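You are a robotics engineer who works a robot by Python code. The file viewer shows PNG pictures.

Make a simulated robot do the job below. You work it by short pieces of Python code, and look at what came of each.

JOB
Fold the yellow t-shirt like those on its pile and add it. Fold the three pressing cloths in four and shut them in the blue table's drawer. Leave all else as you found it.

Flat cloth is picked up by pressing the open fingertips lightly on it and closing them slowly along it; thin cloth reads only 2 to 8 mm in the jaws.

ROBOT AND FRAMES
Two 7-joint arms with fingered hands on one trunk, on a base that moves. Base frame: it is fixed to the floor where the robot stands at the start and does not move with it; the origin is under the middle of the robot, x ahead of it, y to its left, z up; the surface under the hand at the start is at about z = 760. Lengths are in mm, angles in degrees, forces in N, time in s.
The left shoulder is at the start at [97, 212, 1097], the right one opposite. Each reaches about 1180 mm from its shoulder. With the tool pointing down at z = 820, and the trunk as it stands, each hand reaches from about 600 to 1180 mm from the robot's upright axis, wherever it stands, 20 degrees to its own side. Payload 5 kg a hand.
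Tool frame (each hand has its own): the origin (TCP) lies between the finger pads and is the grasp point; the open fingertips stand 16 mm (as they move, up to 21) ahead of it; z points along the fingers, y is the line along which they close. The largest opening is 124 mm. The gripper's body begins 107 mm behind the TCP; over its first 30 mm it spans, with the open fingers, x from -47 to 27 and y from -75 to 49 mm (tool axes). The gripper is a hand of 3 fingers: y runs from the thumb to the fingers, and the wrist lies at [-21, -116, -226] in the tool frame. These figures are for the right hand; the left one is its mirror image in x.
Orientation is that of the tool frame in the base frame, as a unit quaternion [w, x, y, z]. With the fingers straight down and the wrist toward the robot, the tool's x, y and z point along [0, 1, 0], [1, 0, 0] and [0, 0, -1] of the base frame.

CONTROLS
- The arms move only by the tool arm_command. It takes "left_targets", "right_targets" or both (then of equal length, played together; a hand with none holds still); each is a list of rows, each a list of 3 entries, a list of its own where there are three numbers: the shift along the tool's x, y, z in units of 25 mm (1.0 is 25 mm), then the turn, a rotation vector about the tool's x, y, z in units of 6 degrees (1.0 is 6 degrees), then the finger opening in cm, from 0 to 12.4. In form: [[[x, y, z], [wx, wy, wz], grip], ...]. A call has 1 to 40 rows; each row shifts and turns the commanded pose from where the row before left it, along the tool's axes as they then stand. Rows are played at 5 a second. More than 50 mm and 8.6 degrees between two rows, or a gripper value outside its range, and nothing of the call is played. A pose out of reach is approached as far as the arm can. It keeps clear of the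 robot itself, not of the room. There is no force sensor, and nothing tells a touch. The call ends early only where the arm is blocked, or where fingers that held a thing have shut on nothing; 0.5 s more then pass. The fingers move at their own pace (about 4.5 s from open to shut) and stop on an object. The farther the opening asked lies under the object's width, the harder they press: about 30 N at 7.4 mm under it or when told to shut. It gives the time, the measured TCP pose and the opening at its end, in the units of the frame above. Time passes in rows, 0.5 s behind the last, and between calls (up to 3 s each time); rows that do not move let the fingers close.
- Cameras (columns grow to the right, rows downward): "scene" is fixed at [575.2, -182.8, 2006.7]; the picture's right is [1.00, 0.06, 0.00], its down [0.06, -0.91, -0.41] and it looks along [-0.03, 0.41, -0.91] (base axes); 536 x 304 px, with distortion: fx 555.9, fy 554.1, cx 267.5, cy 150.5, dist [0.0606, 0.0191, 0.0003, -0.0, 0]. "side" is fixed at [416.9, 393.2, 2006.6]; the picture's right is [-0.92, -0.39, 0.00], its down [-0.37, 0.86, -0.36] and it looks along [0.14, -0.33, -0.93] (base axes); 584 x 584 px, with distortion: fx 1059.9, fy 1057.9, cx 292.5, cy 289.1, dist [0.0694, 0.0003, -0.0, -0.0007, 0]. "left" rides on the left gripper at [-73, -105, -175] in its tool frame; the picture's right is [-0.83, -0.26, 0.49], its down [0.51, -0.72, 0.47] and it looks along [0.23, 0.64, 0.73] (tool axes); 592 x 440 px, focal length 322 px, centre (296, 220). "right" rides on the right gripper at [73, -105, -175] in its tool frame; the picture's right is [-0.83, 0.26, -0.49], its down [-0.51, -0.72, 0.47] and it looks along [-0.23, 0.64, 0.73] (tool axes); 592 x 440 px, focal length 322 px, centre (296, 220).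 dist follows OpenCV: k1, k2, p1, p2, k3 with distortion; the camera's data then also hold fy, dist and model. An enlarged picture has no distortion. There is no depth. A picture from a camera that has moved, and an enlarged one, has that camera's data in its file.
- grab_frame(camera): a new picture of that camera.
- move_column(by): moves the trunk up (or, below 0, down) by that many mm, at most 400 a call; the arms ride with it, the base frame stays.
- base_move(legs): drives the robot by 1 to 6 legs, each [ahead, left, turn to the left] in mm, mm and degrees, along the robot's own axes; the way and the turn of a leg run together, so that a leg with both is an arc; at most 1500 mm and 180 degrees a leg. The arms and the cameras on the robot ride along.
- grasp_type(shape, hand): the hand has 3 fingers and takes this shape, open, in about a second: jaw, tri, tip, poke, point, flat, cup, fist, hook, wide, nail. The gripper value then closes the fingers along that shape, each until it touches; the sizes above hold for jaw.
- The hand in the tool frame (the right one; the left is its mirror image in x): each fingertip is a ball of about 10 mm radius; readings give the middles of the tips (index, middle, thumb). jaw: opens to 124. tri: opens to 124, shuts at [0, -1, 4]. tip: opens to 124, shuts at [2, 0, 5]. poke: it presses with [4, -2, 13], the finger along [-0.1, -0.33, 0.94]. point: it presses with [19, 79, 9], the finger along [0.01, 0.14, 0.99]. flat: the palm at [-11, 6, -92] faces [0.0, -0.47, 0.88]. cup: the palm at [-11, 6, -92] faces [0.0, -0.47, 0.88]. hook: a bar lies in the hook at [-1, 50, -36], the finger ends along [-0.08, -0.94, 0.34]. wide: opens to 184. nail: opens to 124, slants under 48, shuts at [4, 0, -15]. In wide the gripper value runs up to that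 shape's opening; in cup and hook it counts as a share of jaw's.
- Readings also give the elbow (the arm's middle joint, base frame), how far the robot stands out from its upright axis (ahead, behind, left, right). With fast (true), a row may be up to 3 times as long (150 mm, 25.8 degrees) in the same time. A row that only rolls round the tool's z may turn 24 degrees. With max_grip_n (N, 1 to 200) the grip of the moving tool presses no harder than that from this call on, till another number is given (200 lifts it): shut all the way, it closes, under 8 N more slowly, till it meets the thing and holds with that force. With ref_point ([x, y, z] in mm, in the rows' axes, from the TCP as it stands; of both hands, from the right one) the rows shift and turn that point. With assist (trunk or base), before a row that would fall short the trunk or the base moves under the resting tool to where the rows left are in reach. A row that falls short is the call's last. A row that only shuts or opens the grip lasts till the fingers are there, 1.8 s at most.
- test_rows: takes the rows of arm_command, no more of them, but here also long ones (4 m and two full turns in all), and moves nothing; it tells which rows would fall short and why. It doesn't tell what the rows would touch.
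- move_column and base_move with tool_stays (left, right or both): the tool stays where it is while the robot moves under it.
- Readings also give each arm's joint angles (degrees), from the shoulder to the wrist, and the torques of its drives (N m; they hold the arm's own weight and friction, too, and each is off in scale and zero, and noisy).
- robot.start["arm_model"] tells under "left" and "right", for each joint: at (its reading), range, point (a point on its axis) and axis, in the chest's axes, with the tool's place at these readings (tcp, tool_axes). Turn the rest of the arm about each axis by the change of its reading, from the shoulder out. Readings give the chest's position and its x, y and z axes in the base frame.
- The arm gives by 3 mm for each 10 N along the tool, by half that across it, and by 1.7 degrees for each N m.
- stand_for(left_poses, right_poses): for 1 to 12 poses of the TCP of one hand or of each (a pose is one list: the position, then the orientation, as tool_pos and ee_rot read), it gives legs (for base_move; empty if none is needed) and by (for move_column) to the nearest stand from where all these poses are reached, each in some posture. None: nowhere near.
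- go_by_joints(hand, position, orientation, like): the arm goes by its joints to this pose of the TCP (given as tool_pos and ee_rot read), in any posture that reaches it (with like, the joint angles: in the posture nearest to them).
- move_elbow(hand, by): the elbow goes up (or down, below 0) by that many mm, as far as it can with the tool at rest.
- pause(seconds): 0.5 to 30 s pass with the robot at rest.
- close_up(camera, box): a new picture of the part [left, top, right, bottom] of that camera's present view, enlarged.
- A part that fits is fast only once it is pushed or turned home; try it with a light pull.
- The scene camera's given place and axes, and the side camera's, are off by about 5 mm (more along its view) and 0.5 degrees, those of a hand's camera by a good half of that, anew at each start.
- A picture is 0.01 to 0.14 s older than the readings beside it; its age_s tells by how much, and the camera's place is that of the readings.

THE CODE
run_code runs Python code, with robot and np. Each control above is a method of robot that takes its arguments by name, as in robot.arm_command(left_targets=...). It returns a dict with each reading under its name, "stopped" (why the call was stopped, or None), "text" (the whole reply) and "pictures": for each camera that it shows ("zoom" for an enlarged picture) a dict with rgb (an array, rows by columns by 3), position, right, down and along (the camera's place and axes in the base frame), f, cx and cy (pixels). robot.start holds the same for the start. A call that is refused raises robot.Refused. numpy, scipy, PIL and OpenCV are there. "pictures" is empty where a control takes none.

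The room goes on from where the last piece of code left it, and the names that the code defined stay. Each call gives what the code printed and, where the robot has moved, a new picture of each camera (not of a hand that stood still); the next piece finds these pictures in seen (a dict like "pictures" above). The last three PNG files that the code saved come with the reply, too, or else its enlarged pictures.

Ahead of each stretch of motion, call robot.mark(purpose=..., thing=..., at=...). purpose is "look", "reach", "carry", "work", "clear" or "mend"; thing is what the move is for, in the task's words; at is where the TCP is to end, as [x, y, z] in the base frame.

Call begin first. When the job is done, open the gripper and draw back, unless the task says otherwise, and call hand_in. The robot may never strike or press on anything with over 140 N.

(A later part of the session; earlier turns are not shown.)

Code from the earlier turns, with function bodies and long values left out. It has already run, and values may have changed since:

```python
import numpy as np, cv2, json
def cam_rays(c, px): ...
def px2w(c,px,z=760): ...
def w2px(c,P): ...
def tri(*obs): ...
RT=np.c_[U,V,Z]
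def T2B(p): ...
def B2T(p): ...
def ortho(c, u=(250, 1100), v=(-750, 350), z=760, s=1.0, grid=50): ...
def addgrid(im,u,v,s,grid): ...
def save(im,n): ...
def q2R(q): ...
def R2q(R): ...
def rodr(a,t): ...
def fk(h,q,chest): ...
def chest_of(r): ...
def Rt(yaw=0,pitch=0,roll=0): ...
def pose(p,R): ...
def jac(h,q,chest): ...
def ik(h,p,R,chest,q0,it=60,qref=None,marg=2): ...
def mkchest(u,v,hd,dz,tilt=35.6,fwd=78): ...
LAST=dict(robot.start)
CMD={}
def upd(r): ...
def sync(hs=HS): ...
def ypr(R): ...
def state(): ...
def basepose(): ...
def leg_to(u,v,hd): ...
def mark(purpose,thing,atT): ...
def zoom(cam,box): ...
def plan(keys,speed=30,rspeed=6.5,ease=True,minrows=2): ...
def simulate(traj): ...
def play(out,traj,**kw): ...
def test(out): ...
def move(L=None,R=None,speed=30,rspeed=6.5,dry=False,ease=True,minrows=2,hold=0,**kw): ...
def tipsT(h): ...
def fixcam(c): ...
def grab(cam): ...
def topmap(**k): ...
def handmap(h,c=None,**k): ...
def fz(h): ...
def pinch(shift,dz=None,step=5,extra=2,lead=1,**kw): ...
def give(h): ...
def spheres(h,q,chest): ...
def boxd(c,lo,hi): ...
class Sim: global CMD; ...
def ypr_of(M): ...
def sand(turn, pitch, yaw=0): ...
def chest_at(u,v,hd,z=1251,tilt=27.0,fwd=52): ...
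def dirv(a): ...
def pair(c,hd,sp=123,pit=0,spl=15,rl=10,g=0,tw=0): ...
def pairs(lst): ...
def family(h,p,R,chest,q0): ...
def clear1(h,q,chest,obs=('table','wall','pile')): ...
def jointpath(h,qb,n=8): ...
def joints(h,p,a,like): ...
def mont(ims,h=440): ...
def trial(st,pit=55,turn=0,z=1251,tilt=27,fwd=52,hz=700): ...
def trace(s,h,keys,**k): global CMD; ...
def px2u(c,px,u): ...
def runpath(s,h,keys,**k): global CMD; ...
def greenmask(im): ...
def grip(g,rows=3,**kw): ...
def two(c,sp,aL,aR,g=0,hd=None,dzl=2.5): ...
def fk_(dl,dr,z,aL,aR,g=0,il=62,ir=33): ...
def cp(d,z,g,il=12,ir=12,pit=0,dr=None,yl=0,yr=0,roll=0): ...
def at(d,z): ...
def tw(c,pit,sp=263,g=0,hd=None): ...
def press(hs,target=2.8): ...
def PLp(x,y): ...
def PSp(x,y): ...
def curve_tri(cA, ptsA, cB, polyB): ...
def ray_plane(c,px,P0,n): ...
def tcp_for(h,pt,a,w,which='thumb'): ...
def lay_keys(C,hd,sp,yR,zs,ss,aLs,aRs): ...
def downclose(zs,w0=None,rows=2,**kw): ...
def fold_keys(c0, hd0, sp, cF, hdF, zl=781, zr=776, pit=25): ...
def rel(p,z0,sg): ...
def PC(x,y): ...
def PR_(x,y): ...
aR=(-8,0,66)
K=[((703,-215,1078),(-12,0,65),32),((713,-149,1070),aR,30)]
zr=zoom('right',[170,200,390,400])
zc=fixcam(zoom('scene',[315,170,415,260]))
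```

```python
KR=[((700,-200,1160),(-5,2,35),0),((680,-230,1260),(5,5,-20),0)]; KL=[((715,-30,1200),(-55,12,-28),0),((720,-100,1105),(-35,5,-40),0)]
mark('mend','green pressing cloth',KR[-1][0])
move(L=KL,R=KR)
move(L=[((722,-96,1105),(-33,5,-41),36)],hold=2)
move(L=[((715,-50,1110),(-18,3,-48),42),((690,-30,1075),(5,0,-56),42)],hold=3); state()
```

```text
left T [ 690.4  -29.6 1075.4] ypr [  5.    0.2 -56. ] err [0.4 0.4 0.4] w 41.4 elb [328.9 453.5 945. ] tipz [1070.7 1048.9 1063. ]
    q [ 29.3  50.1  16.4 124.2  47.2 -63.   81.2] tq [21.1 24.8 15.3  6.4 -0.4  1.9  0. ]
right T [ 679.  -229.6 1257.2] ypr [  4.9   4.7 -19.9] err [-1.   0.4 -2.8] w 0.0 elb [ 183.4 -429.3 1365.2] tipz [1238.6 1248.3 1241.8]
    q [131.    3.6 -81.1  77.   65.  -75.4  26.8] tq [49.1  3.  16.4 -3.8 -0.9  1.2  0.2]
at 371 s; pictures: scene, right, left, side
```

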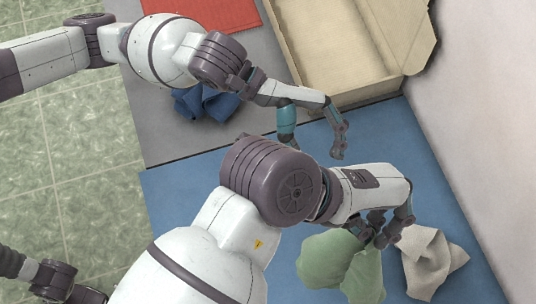

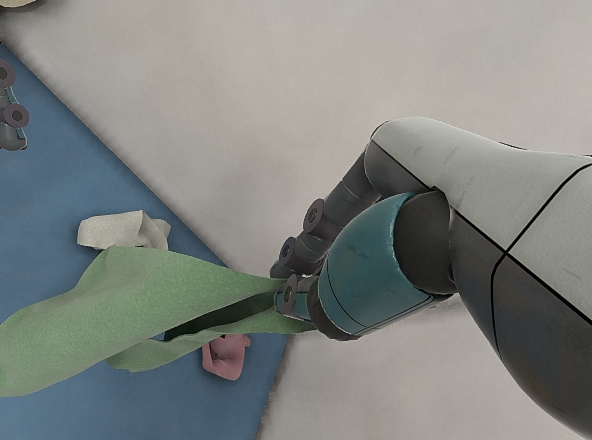

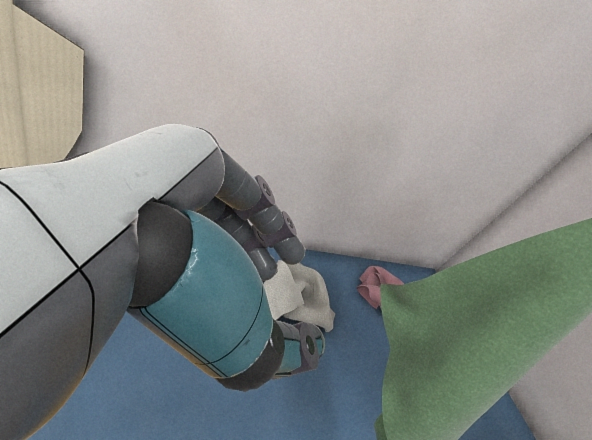

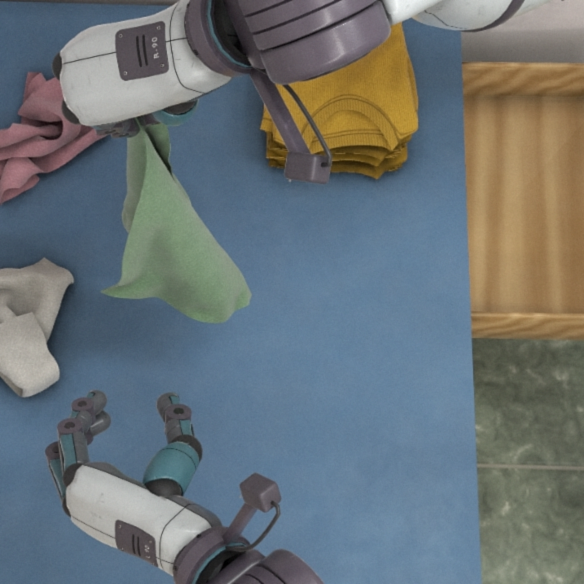

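```python
zl=zoom('left',[320,220,592,440]); zs=fixcam(zoom('side',[70,110,290,330])); zr=zoom('right',[0,200,300,420]); zc=fixcam(zoom('scene',[285,210,415,304]))
save(mont([zl['rgb'],zs['rgb']],600),'a.png'); save(mont([zr['rgb'],zc['rgb']],500),'b.png')
```

```text
at 375 s; pictures: a.png, b.png
```

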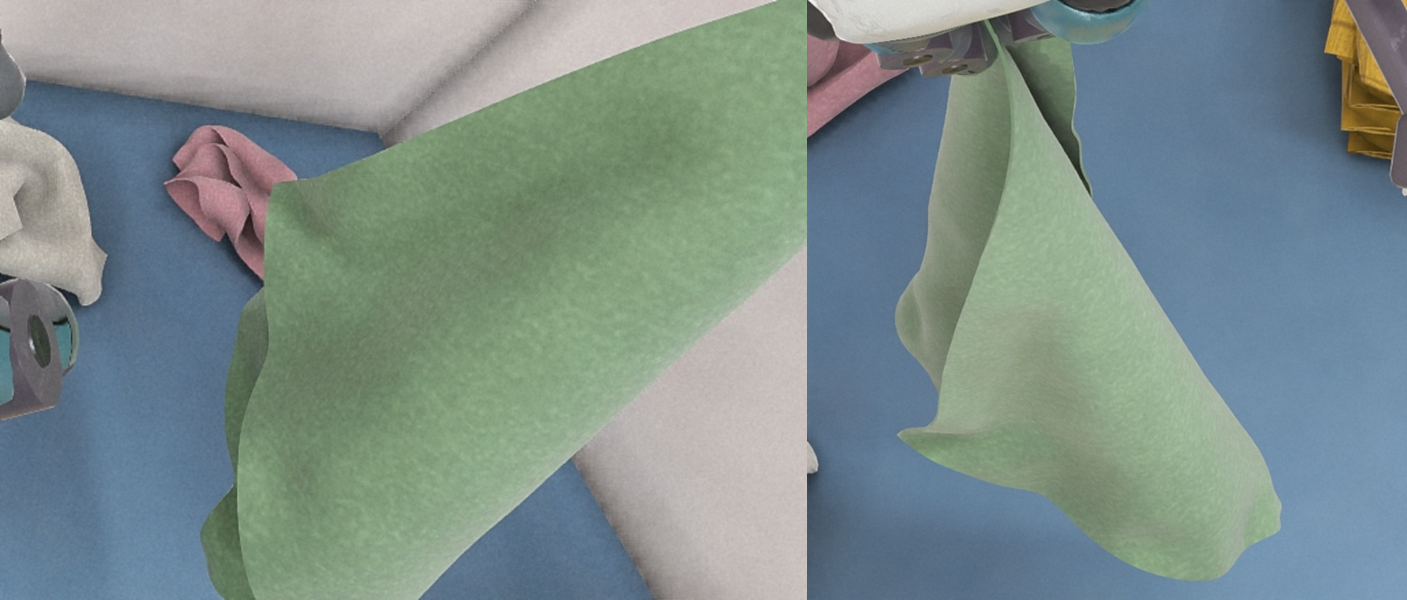

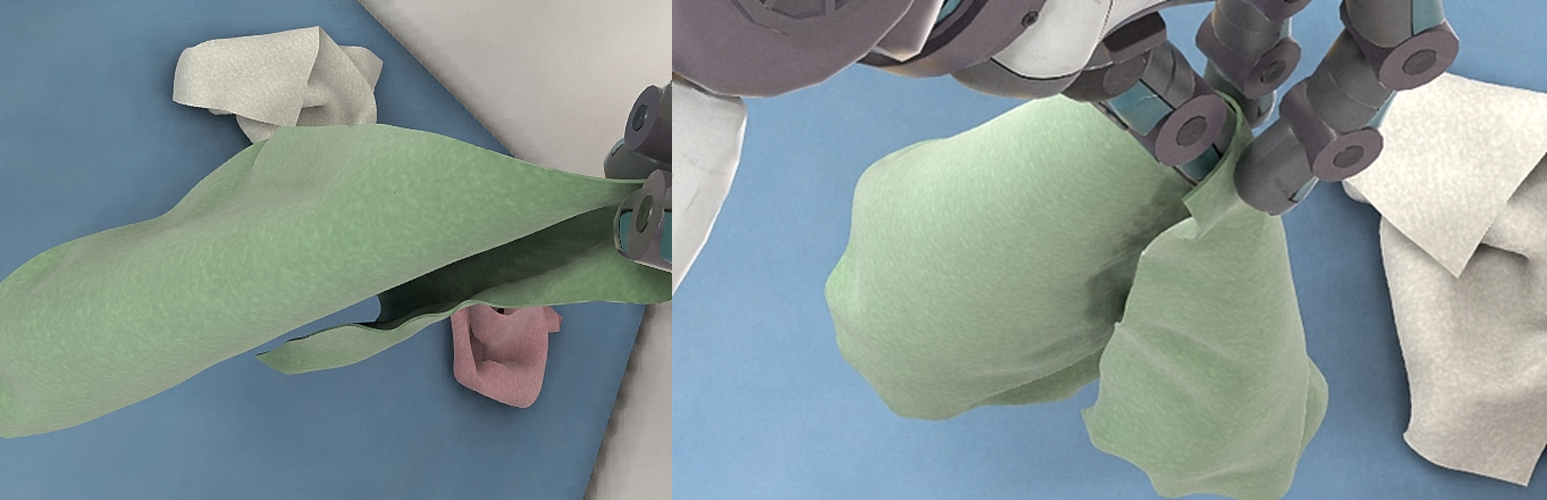

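```python
X,e=tri((zl,PLp(273,183)),(zs,PSp(897,434))); print('D',B2T(X),e)
for o in curve_tri(zl,[PLp(264,250),PLp(268,350),PLp(240,470)],zs,[PSp(*p) for p in [(897,434),(940,464),(1040,492),(1085,528),(1150,570),(1215,578)]]): print('bot',o)
for o in curve_tri(zl,[PLp(320,175),PLp(380,152),PLp(480,110)],zs,[PSp(*p) for p in [(897,434),(936,420),(945,360),(975,280),(1005,190)]]): print('up',o)
KR=[((735,-225,1255),(82,3,-22),0)]; KL=[((665,-65,1070),(8,0,-60),40)]
s=Sim(); s.move(L=KL,R=KR); s.move(L=[((675,-185,1040),(10,0,-64),30)])
```

```text
D [ 736.5 -177.5 1028.4] [1.6, 1.6]
bot (array([ 708.7, -163.5, 1024.4]), [0.2, 0.2])
bot (array([ 672.6, -147.9, 1023.4]), [0.0, 0.0])
bot (array([ 642.7, -133.4, 1008.1]), [0.0, 0.0])
up (array([ 720.2, -171. , 1055.3]), [0.1, 0.1])
up (array([ 713.7, -173.8, 1078.7]), [0.1, 0.1])
up (array([ 704.8, -177. , 1113.4]), [0.1, 0.1])
 14 rows | 
     left err 0.1 lim (np.float64(16.0), 4) q [ 31.  45.  13. 128.  38. -64.  88.] elb [317. 422. 910.]
     right err 0.0 lim (np.float64(15.0), 2) q [124.  -8. -62.  37. 106. -82. -79.] elb [ 240. -356. 1314.]
 6 rows | l-table:32(elbow,5), l-bluecloth:46(elbow,5)
     left err 0.2 lim (np.float64(16.0), 4) q [ 42.  33.  -3. 122.  21. -63.  93.] elb [332. 310. 864.]
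at 375 s; pictures: none, as the robot has not moved
```

```python
KR=[((700,-230,1265),(90,3,-22),0)]; KL=[((705,-80,1085),(-26,0,-60),40)]
s=Sim(); s.move(L=KL,R=KR); s.move(L=[((650,-180,1055),(-26,0,-64),30)])
mark('mend','green pressing cloth',KL[-1][0])
move(L=KL,R=KR,hold=3); state()
```

```text
15 rows | 
     left err 0.2 lim (np.float64(20.0), 4) q [ 44.  53.   5. 103.  88. -60.  41.] elb [393. 416. 979.]
     right err 0.0 lim (np.float64(18.0), 2) q [123.  -5. -61.  43. 109. -87. -83.] elb [ 227. -381. 1310.]
 6 rows | l-bluecloth:58(elbow,5)
     left err 0.2 lim (np.float64(35.0), 4) q [ 46.  46.  -3. 109.  77. -54.  51.] elb [387. 367. 937.]
left T [ 705.2  -79.8 1084.5] ypr [-26.   -0.1 -59.9] err [ 0.2  0.2 -0.5] w 40.8 elb [393.2 417.2 982. ] tipz [1080.3 1058.  1072.5]
    q [ 44.3  52.9   5.  103.   88.2 -59.9  41. ] tq [27.  25.7 18.1  7.8  0.6  1.9  0. ]
right T [ 698.8 -229.3 1261.9] ypr [ 90.    2.8 -22.1] err [-1.2  0.7 -3.1] w 0.0 elb [ 222.1 -388.8 1319.1] tipz [1243.1 1253.6 1248.1]
    q [124.3  -3.4 -66.3  43.8 114.  -84.1 -83.6] tq [54.5  2.  12.1  2.5  1.1  1.   0.2]
at 380 s; pictures: scene, right, left, side
```

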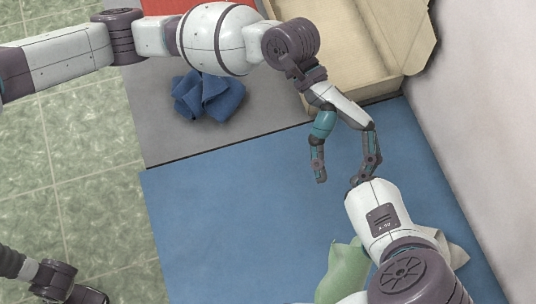

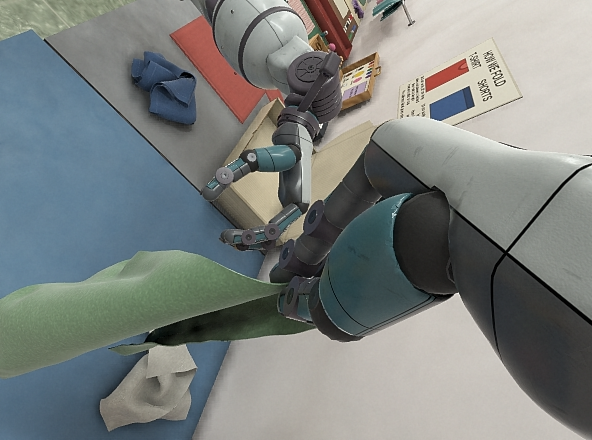

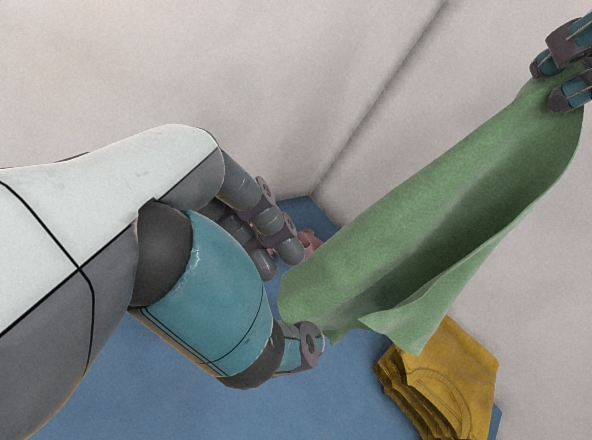

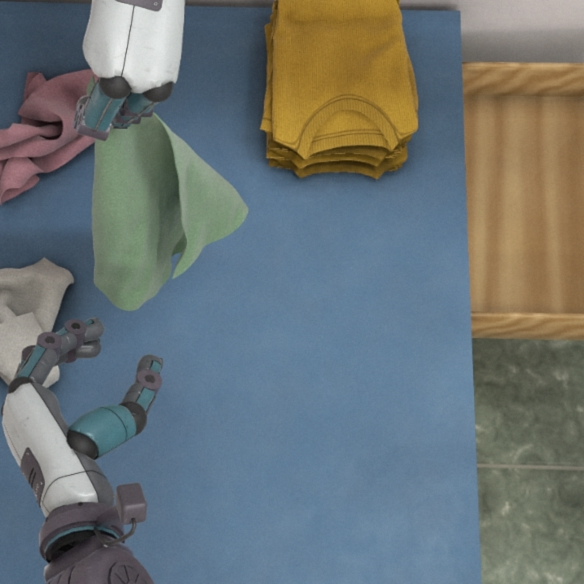

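```python
zl=zoom('left',[260,220,540,430]); zs=fixcam(zoom('side',[70,150,290,370])); zc=fixcam(zoom('scene',[285,190,415,304]))
save(mont([zl['rgb'],zs['rgb']],600),'a.png'); save(mont([zc['rgb']],500),'b.png')
```

```text
at 383 s; pictures: a.png, b.png
```

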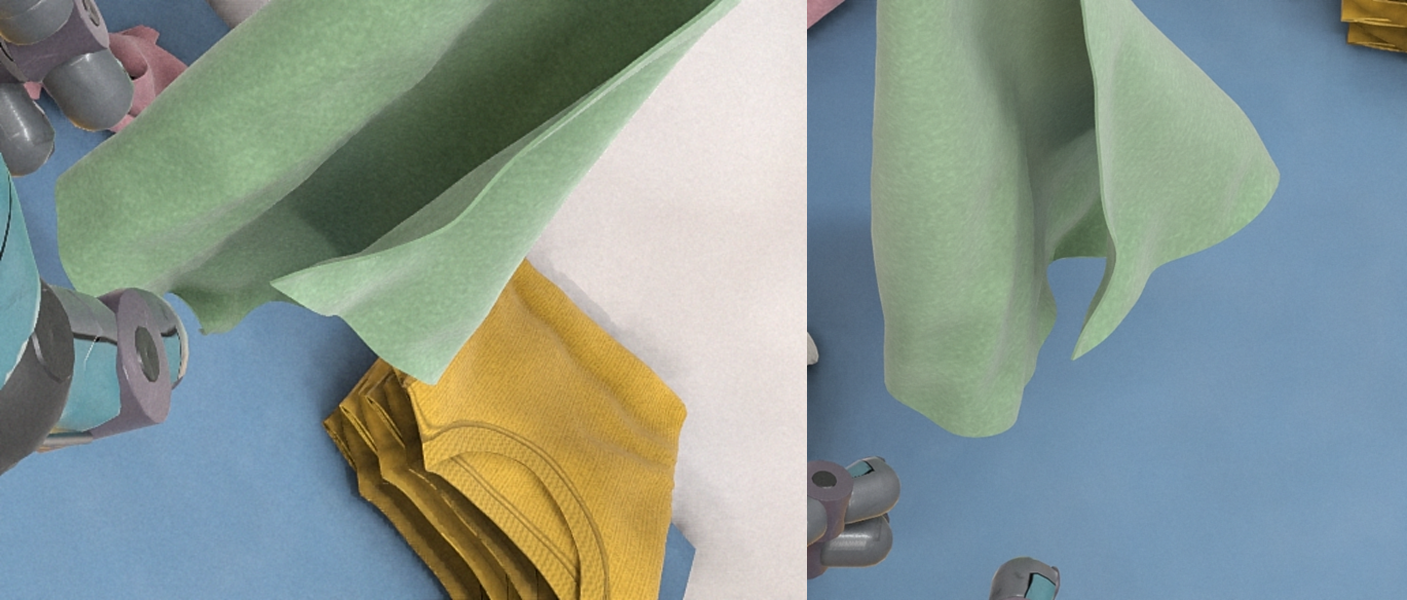

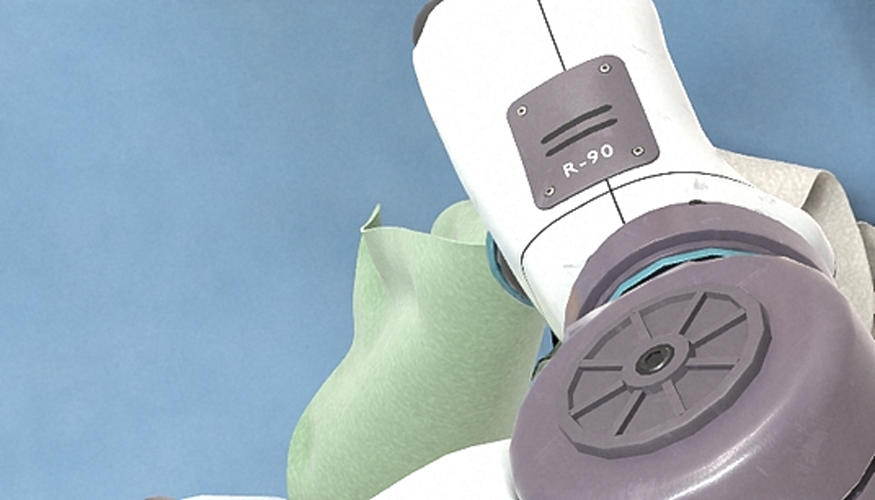

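```python
X,e=tri((zl,PLp(271,283)),(zs,PSp(1073,359))); print('D',B2T(X),e)
X,e=tri((zl,PLp(271,283)),(zs,PSp(1073,359)),(zc,(380*306/500,204*306/500))); print('D3',B2T(X),e)
for o in curve_tri(zl,[PLp(305,307),PLp(340,318),PLp(385,357),PLp(432,383)],zs,[PSp(*p) for p in [(1073,359),(1120,320),(1155,270),(1220,243),(1268,205),(1279,178)]]): print('bot',o)
for o in curve_tri(zl,[PLp(330,262),PLp(400,243),PLp(455,218),PLp(505,165),PLp(580,105)],zs,[PSp(*p) for p in [(1073,359),(1098,310),(1112,265),(1105,200),(1097,130),(1095,70),(1080,0)]]): print('up',o)
```

```text
D [ 669.2 -160.8 1038.2] [2.0, 2.0]
D3 [ 670.6 -161.9 1037.2] [3.3, 0.9, 2.5]
bot (array([ 654.9, -190.1, 1017.4]), [0.0, 0.0])
bot (array([ 644.2, -209.8, 1010.3]), [0.1, 0.1])
bot (array([ 623.5, -223.1, 1004.1]), [0.0, 0.0])
bot (array([ 605.6, -241. ,  999.7]), [0.9, 0.9])
up (array([ 660.8, -200.5, 1030.3]), [0.0, 0.0])
up (array([ 654.2, -180.1, 1071.4]), [2.0, 2.0])
up (array([ 650.7, -171.3, 1096.4]), [2.0, 2.0])
up (array([ 652.7, -136.8, 1134.9]), [0.0, 0.0])
up (array([ 653.7, -111.2, 1167. ]), [0.1, 0.1])
at 383 s; pictures: none, as the robot has not moved
```

```python
aL=(-24,0,-66)
K=[((668,-122,1070),(-25,0,-63),30),((662,-158,1057),aL,28),((654,-186,1049),aL,28)]
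mark('mend','green pressing cloth',K[-1][0])
move(L=K,speed=[20,14,12]); state()
zl=zoom('left',[200,200,470,400]); zs=fixcam(zoom('side',[90,190,270,370]))
save(mont([zl['rgb'],zs['rgb']],600),'a.png')
```

```text
left T [ 654.2 -186.6 1048.2] ypr [-24.1   0.1 -65.7] err [ 0.2 -0.6 -0.8] w 27.9 elb [380.1 363.  927.9] tipz [1043.3 1021.2 1036.3]
    q [ 45.2  44.2  -3.  108.6  75.2 -51.7  52. ] tq [29.4 21.2 16.2  8.9  0.4  2.1  0.1]
right T [ 699.  -229.3 1261.9] ypr [ 90.    2.7 -22.1] err [-1.   0.7 -3.1] w 0.0 elb [ 222.1 -388.8 1319.1] tipz [1243.1 1253.6 1248.1]
    q [124.3  -3.4 -66.3  43.8 113.9 -84.1 -83.6] tq [54.6  1.5 12.1  2.   1.3  0.9  0.1]
at 386 s; pictures: scene, left, side, a.png
```

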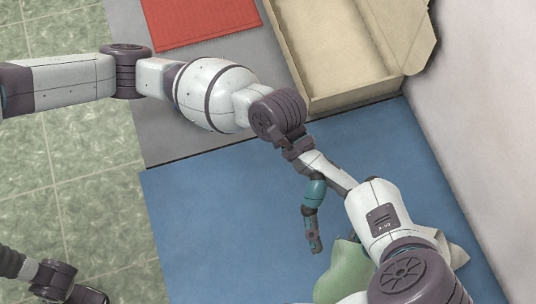

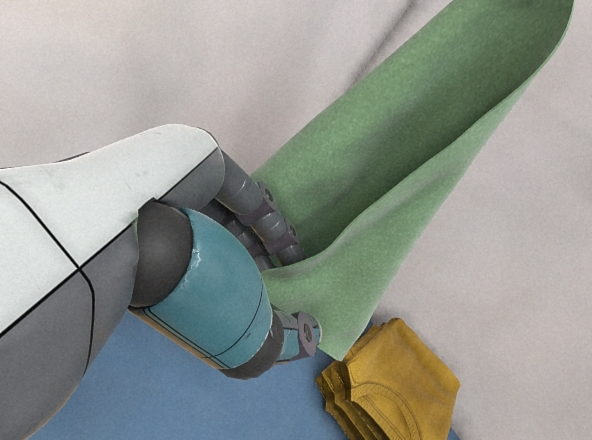

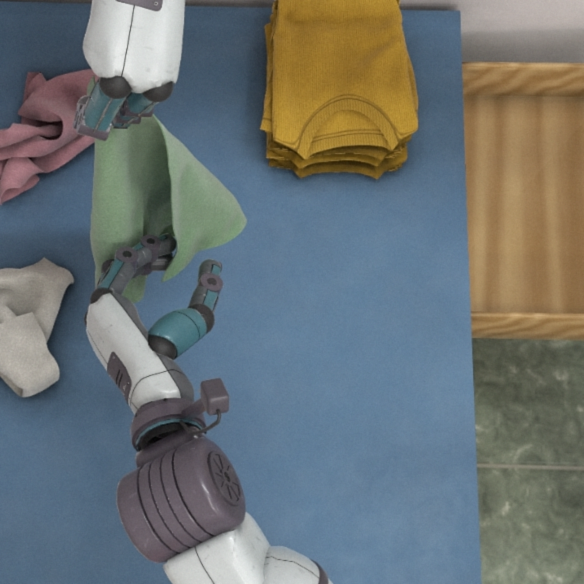

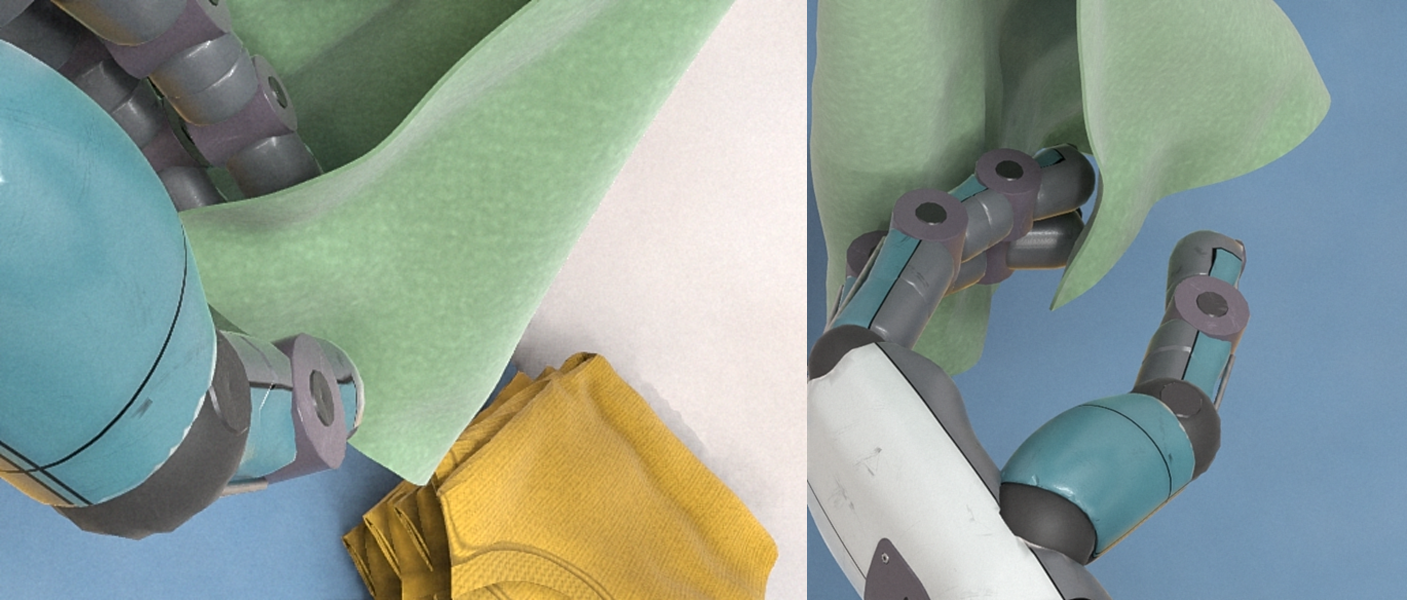

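```python
p=B2T(CMD['left'][0])+(RT.T@Rt(*aL))@np.array([0,8,6.])
move(L=[(list(p),aL,0)],hold=4,max_grip_n=20); state(); print(LAST['left_fingertips'])
zl=zoom('left',[200,200,470,400]); zs=fixcam(zoom('side',[90,190,270,370]))
save(mont([zl['rgb'],zs['rgb']],600),'a.png')
```

```text
left T [ 659.1 -194.5 1046.2] ypr [-24.5   0.5 -65.7] err [ 0.  -0.2 -0.4] w 0.0 elb [383.5 355.4 927. ] tipz [1041.7 1019.5 1034.1]
    q [ 46.3  43.6  -3.9 107.5  74.8 -51.7  51.7] tq [30.4 20.5 15.8  8.7  0.6  2.   0.2]
right T [ 698.9 -229.2 1262. ] ypr [ 89.9   2.9 -22. ] err [-1.1  0.8 -3. ] w 0.0 elb [ 222.1 -388.8 1319.1] tipz [1243.2 1253.6 1248.1]
    q [124.3  -3.4 -66.3  43.8 113.9 -84.1 -83.6] tq [54.4  1.  12.4  2.   1.2  1.1  0.1]
[[-8.8, 7.0, 6.3], [16.0, 4.8, 5.3], [-0.2, -10.0, 5.4]]
at 389 s; pictures: scene, left, side, a.png
```

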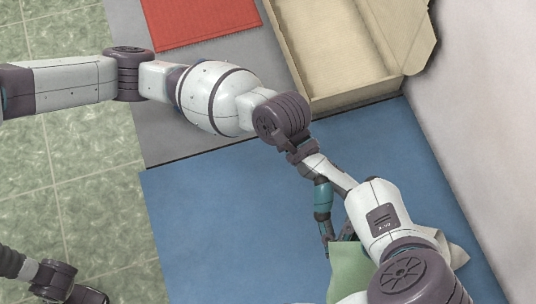

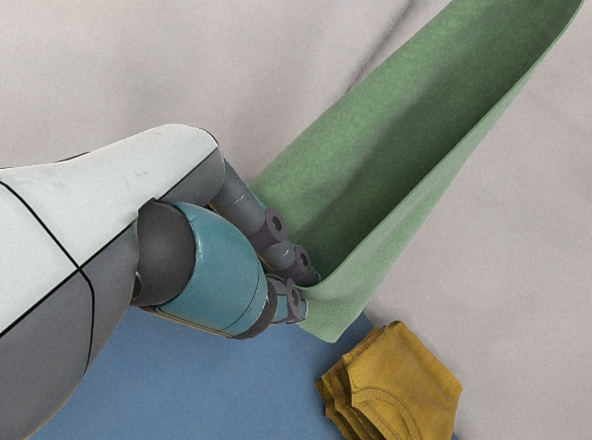

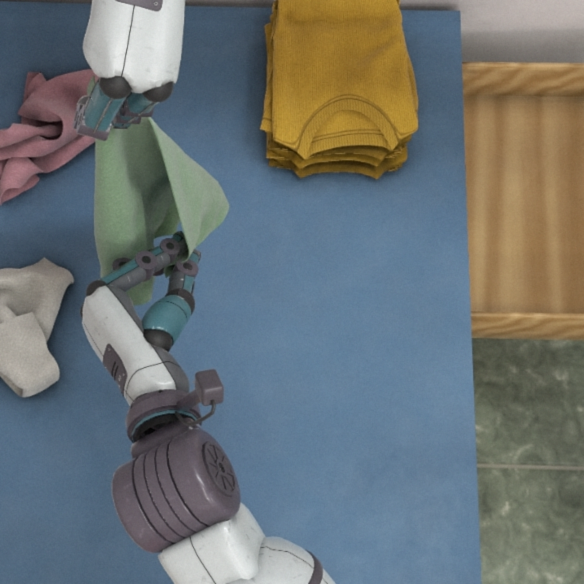

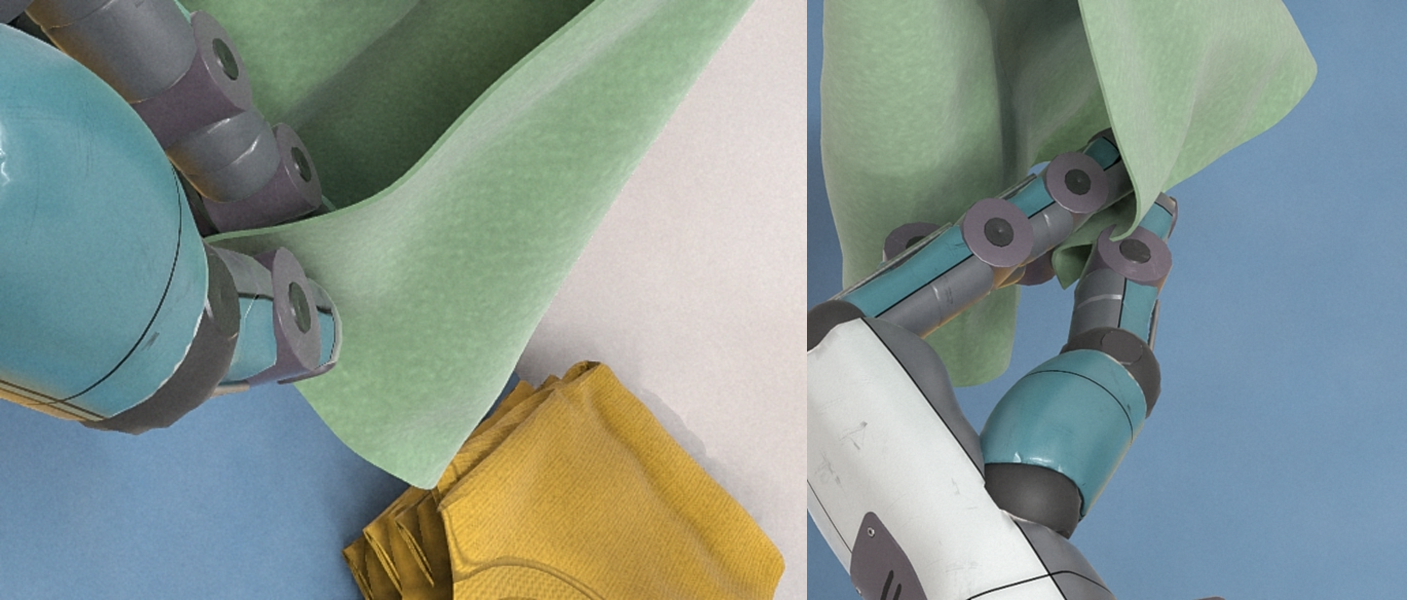

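```python
HD=-15; CG=np.array([600,-95.])
KL,KR=lay_keys(CG,HD,228,0,[1105],[165],[(0,3,-14)],[(0,3,14)])
KL=[((700,-120,1080),(-22,2,-42),0)]+KL; KR=[((705,-245,1200),(40,3,-5),0)]+KR
s=Sim(); s.move(L=KL,R=KR,rspeed=7)
mark('work','green pressing cloth',KL[-1][0])
move(L=KL,R=KR,rspeed=7,hold=2); state()
```

```text
18 rows | l-bluecloth:54(elbow,0)
     left err 0.1 lim (np.float64(32.0), 6) q [ 71.  61. -20. 103.  54. -83.  47.] elb [ 470.  398. 1096.]
     right err 0.2 lim (np.float64(20.0), 2) q [125.   6. -94.  71.  77. -53.  54.] elb [ 178. -455. 1309.]
left T [ 789.5  -27.4 1104.7] ypr [-15.1   3.  -13.8] err [ 0.7  0.2 -0.3] w 0.0 elb [ 469.9  396.3 1095. ] tipz [1091.8 1086.6 1089. ]
    q [ 71.4  61.2 -19.8 102.5  54.2 -83.3  46.7] tq [32.6 19.9 19.2  5.3 -0.7  1.6  0.2]
right T [ 728.8 -247.2 1102.3] ypr [-14.9   3.   14.1] err [-1.1  0.6 -2.7] w 0.0 elb [ 176.3 -452.1 1327.9] tipz [1090.3 1084.4 1087.8]
    q [127.8   6.3 -98.6  71.2  80.6 -49.6  55.5] tq [52.3  2.1 16.7 -4.5 -0.3  1.6  0.1]
at 394 s; pictures: scene, right, left, side
```

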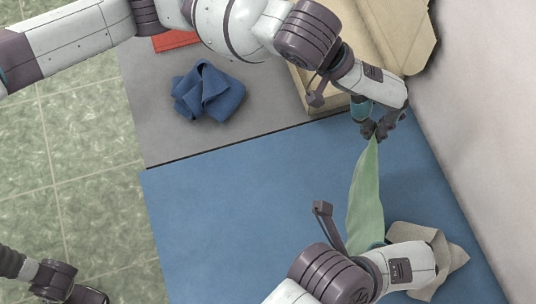

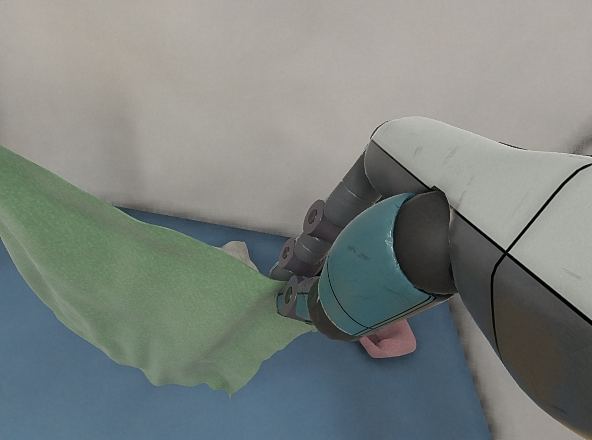

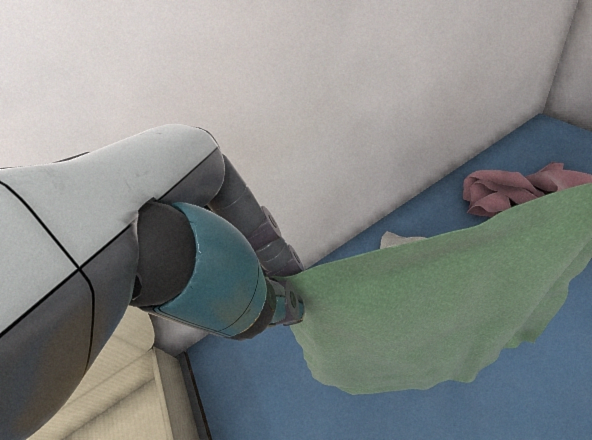

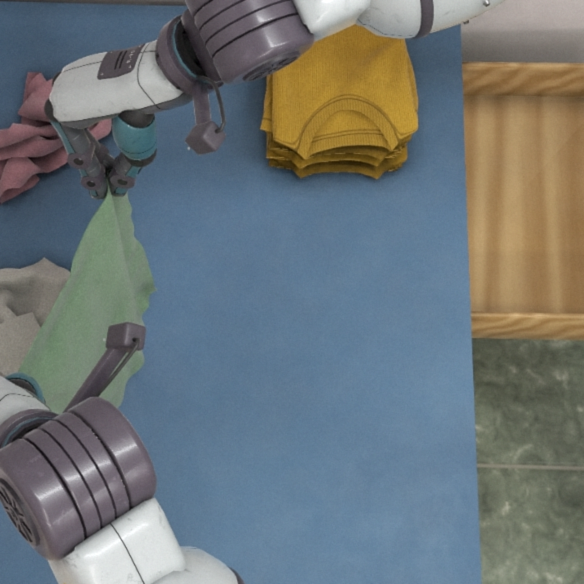

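```python
zs_=[1055,1022,985,950,920,898]; ss=[175,140,75,10,-42,-78]
aLs=[(0,3,-14)]*2+[(0,5,-12)]*2+[(0,3,-10),(0,0,-10)]; aRs=[(a,b,-c) for a,b,c in aLs]
KL,KR=lay_keys(CG,HD,234,0,zs_,ss,aLs,aRs)
for k in KL: k[0][2]+=1
s=Sim(); s.move(L=KL,R=KR,speed=20)
mark('work','green pressing cloth',KL[-1][0])
move(L=KL,R=KR,speed=20); state()
save(topmap(u=(400,850),v=(-400,200),s=1.5),'t.png')
```

```text
20 rows | 
     left err 0.3 lim (np.float64(8.0), 4) q [  4.  85.   6. 136.  39. -62.  83.] elb [ 369.  553. 1196.]
     right err 0.3 lim (np.float64(28.0), 2) q [ 121.   20. -110.  112.   47.  -55.   92.] elb [  98. -537. 1260.]
left T [555.   38.3 898.9] ypr [-15.  -0. -10.] err [ 0.1  0.1 -0.1] w 0.0 elb [ 384.7  542.3 1251.2] tipz [885.3 881.4 883.8]
    q [ 14.7  92.5  -9.  135.5  38.1 -56.8  89.8] tq [16.6 25.8 17.8  3.4 -0.8  0.4  0.2]
right T [ 493.5 -186.4  896. ] ypr [-14.9   0.   10.2] err [-0.9  1.5 -2. ] w 0.0 elb [  96.8 -537.8 1257.9] tipz [883.  879.1 881.8]
    q [ 120.1   20.1 -110.   112.2   46.6  -55.1   91.7] tq [43.3 -0.8 17.  -1.  -0.6  0.8  0.1]
at 400 s; pictures: scene, right, left, side, t.png
```

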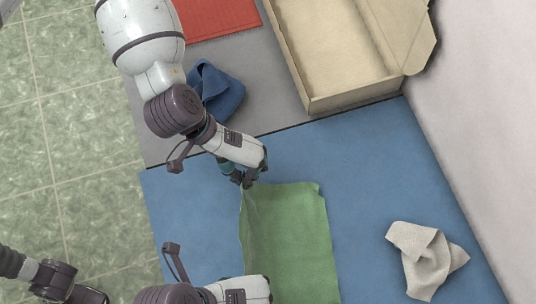

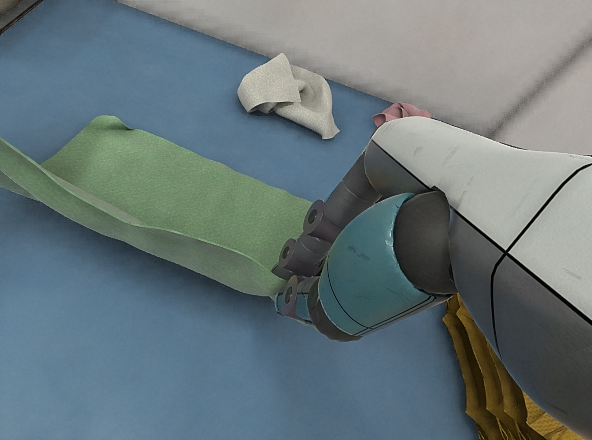

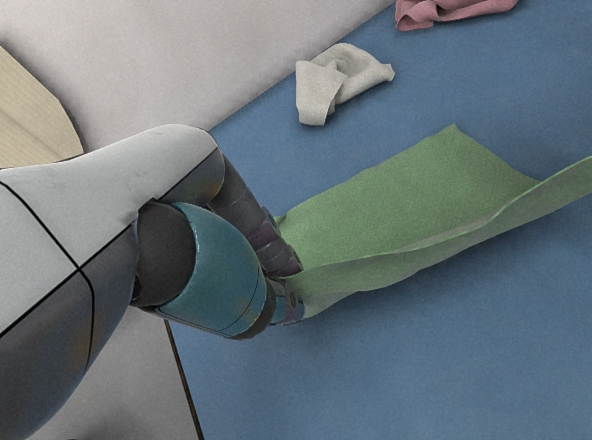

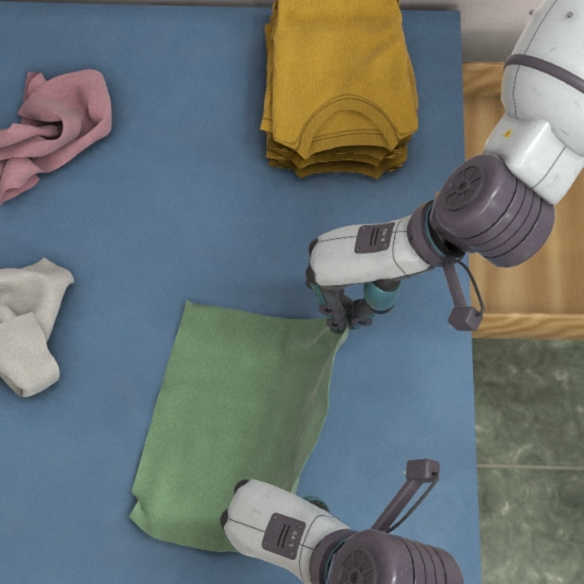

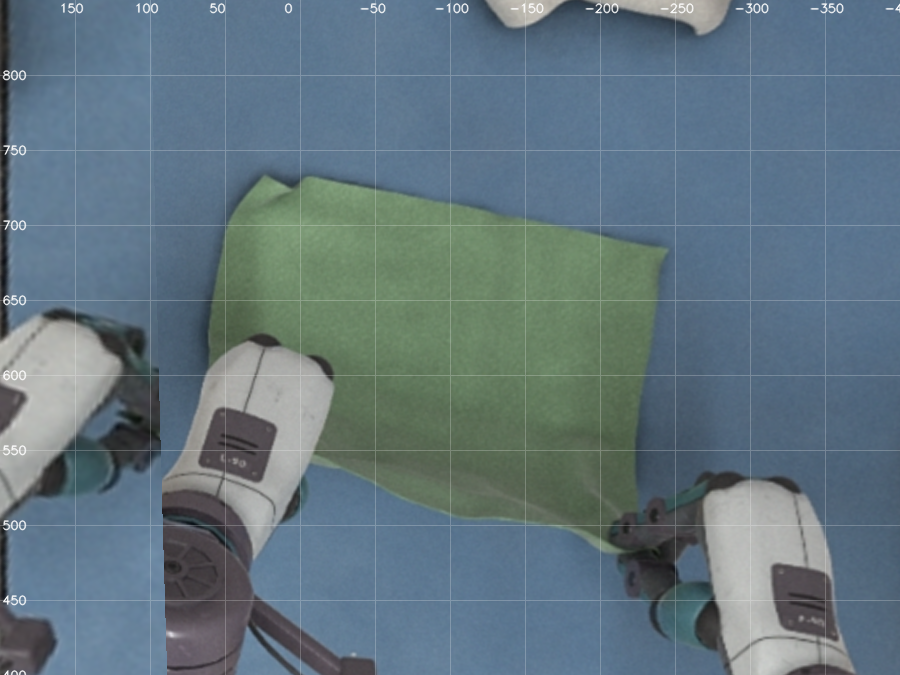

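```python
HD=-11; E_=np.array([713,-103.]); 
zs_=[886,878,862,832,803,785]; ss=[-176,-140,-100,-62,-37,-25]
pit=[0,-3,-8,-15,-22,-25]
aLs=[(0,p,-8) for p in pit]; aRs=[(0,p,8) for p in pit]
KL,KR=lay_keys(E_,HD,236,0,zs_,ss,aLs,aRs)
for k in KL: k[0][2]+=2
for k in KR: k[0][2]-=2
s=Sim(); s.move(L=KL,R=KR,speed=18)
mark('work','green pressing cloth',KL[-1][0])
move(L=KL,R=KR,speed=18); state()
save(topmap(u=(450,850),v=(-350,150),s=2),'t.png'); save(mont([grab('left')['rgb'],grab('right')['rgb']]),'a.png')
```

```text
14 rows | 
     left err 0.1 lim (np.float64(8.0), 4) q [ 53.  57. -26.  93.  59. -81.  43.] elb [ 422.  409. 1014.]
     right err 0.2 lim (np.float64(16.0), 2) q [ 108.   -7. -107.   48.   96.  -58.   29.] elb [ 234. -364. 1163.]
left T [710.8  18.  787.1] ypr [-11.1 -24.9  -8. ] err [-0.2  0.3  0.1] w 0.0 elb [ 422.1  408.9 1013. ] tipz [769.8 768.2 775.6]
    q [ 52.8  57.4 -25.7  92.8  58.8 -80.9  43. ] tq [29.6 23.5 18.8  6.3 -0.1  0.7  0.1]
right T [ 664.6 -212.8  779.9] ypr [-11.1 -25.    8.1] err [-1.3  1.2 -3.1] w 0.0 elb [ 227.3 -367.  1139. ] tipz [765.4 763.9 769.8]
    q [ 105.1   -5.6 -100.1   48.4   88.1  -61.2   29.8] tq [53.1 -4.4 11.5  0.   0.2  0.9  0.1]
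at 403 s; pictures: scene, right, left, side, t.png, a.png
```

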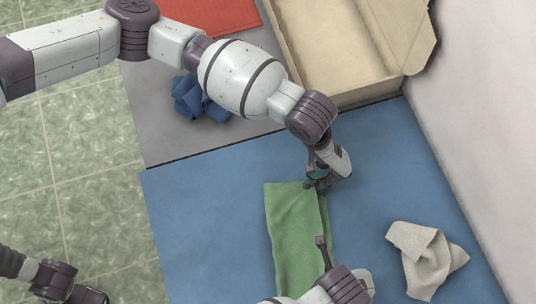

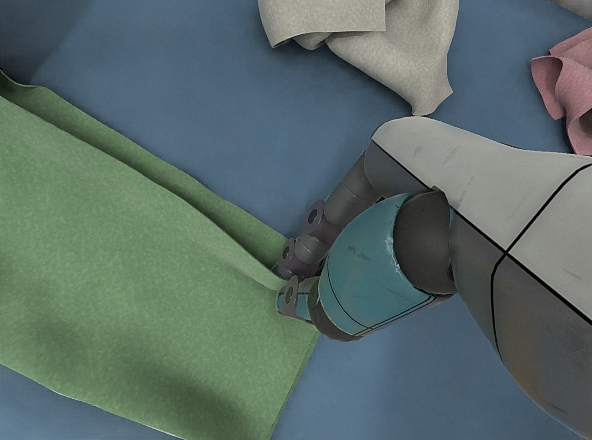

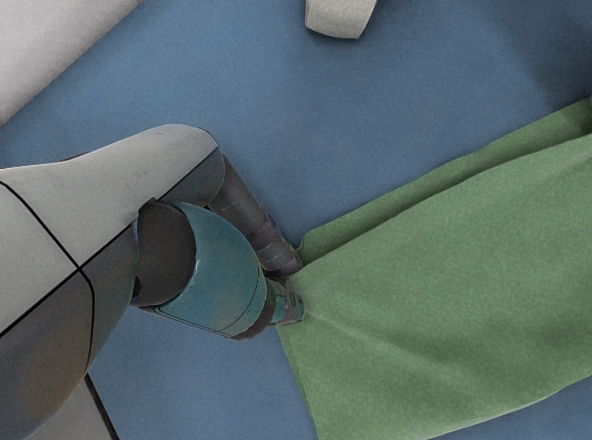

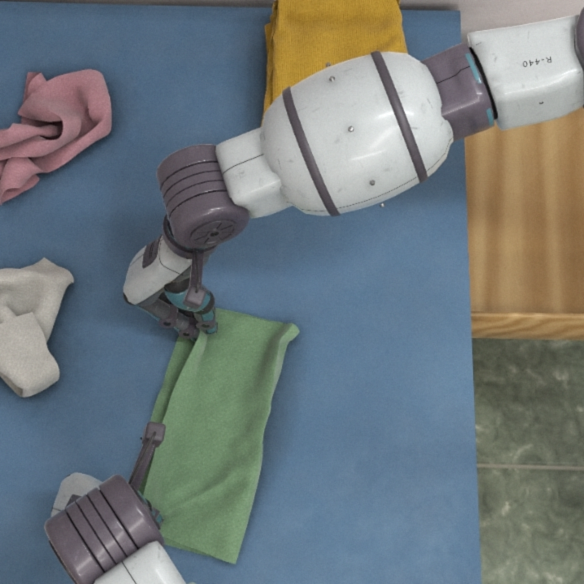

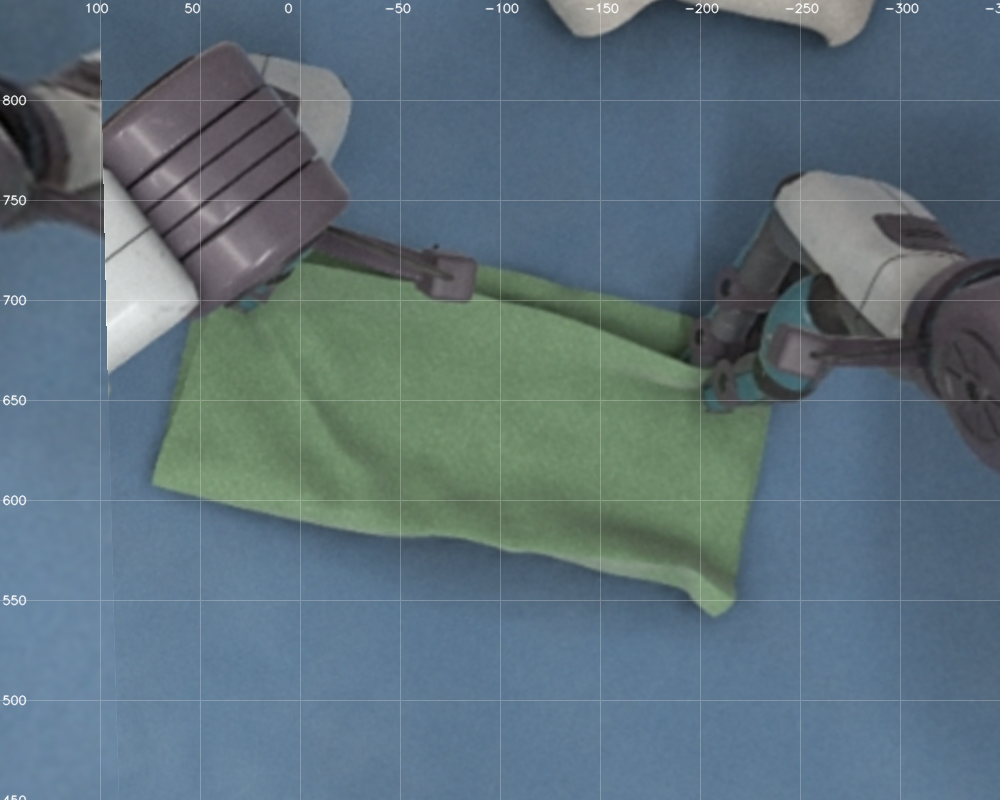

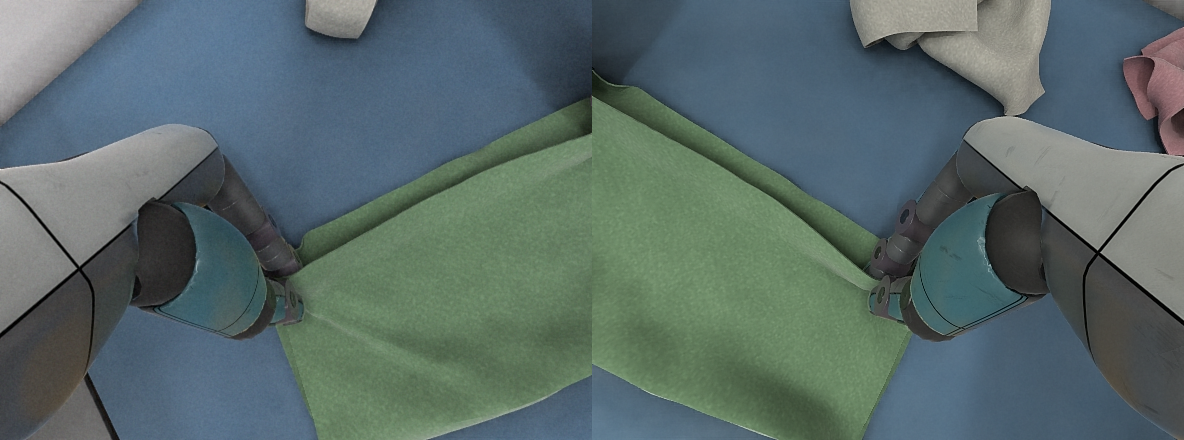

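```python
f=dirv(HD); nn=dirv(HD+90); pl=B2T(CMD['left'][0]); pr=B2T(CMD['right'][0])
pl=pl+f*9+nn*1.5; pr=pr+f*11-nn*2.5
mark('clear','green pressing cloth',pl+f*45+[0,0,60])
move(L=[(list(pl),(HD,-27,-8),0)],R=[(list(pr),(HD,-27,8),0)],speed=8)
move(L=[(list(pl+f*4+[0,0,3]),(HD,-24,-8),18)],R=[(list(pr+f*4+[0,0,3]),(HD,-24,8),18)],hold=2)
move(L=[(list(pl+f*36+[0,0,3]),(HD,-14,-6),22),(list(pl+f*48+[0,0,25]),(HD,-8,-5),28),(list(pl+f*30+nn*40+[0,0,110]),(HD-15,0,-8),36)],R=[(list(pr+f*36+[0,0,3]),(HD,-14,6),22),(list(pr+f*48+[0,0,25]),(HD,-8,5),28),(list(pr-f*40-nn*60+[0,0,90]),(HD+5,2,4),36)],speed=[12,15,28]); state()
save(topmap(u=(450,850),v=(-350,150),s=2),'t.png'); save(mont([grab('left')['rgb'],grab('right')['rgb']]),'a.png')
```

```text
left T [757.4  51.1 896.6] ypr [-26.1  -0.2  -7.6] err [ 0.2  0.2 -0.4] w 35.4 elb [ 402.3  494.3 1098. ] tipz [882.6 878.8 882.9]
    q [ 44.   71.7 -18.2 103.9  59.  -58.9  36.1] tq [25.8 28.3 20.6  4.8 -0.3  1.4  0.2]
right T [ 624.4 -268.9  870.6] ypr [-5.9  1.9  3.7] err [-1.1  0.9 -2.4] w 34.2 elb [ 119.6 -511.4 1162.1] tipz [856.8 855.7 856.3]
    q [107.5  16.2 -95.6  87.   53.1 -51.6  53.9] tq [48.9 -1.7 18.4  1.6 -0.5  1.4  0.2]
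at 409 s; pictures: scene, right, left, side, t.png, a.png
```

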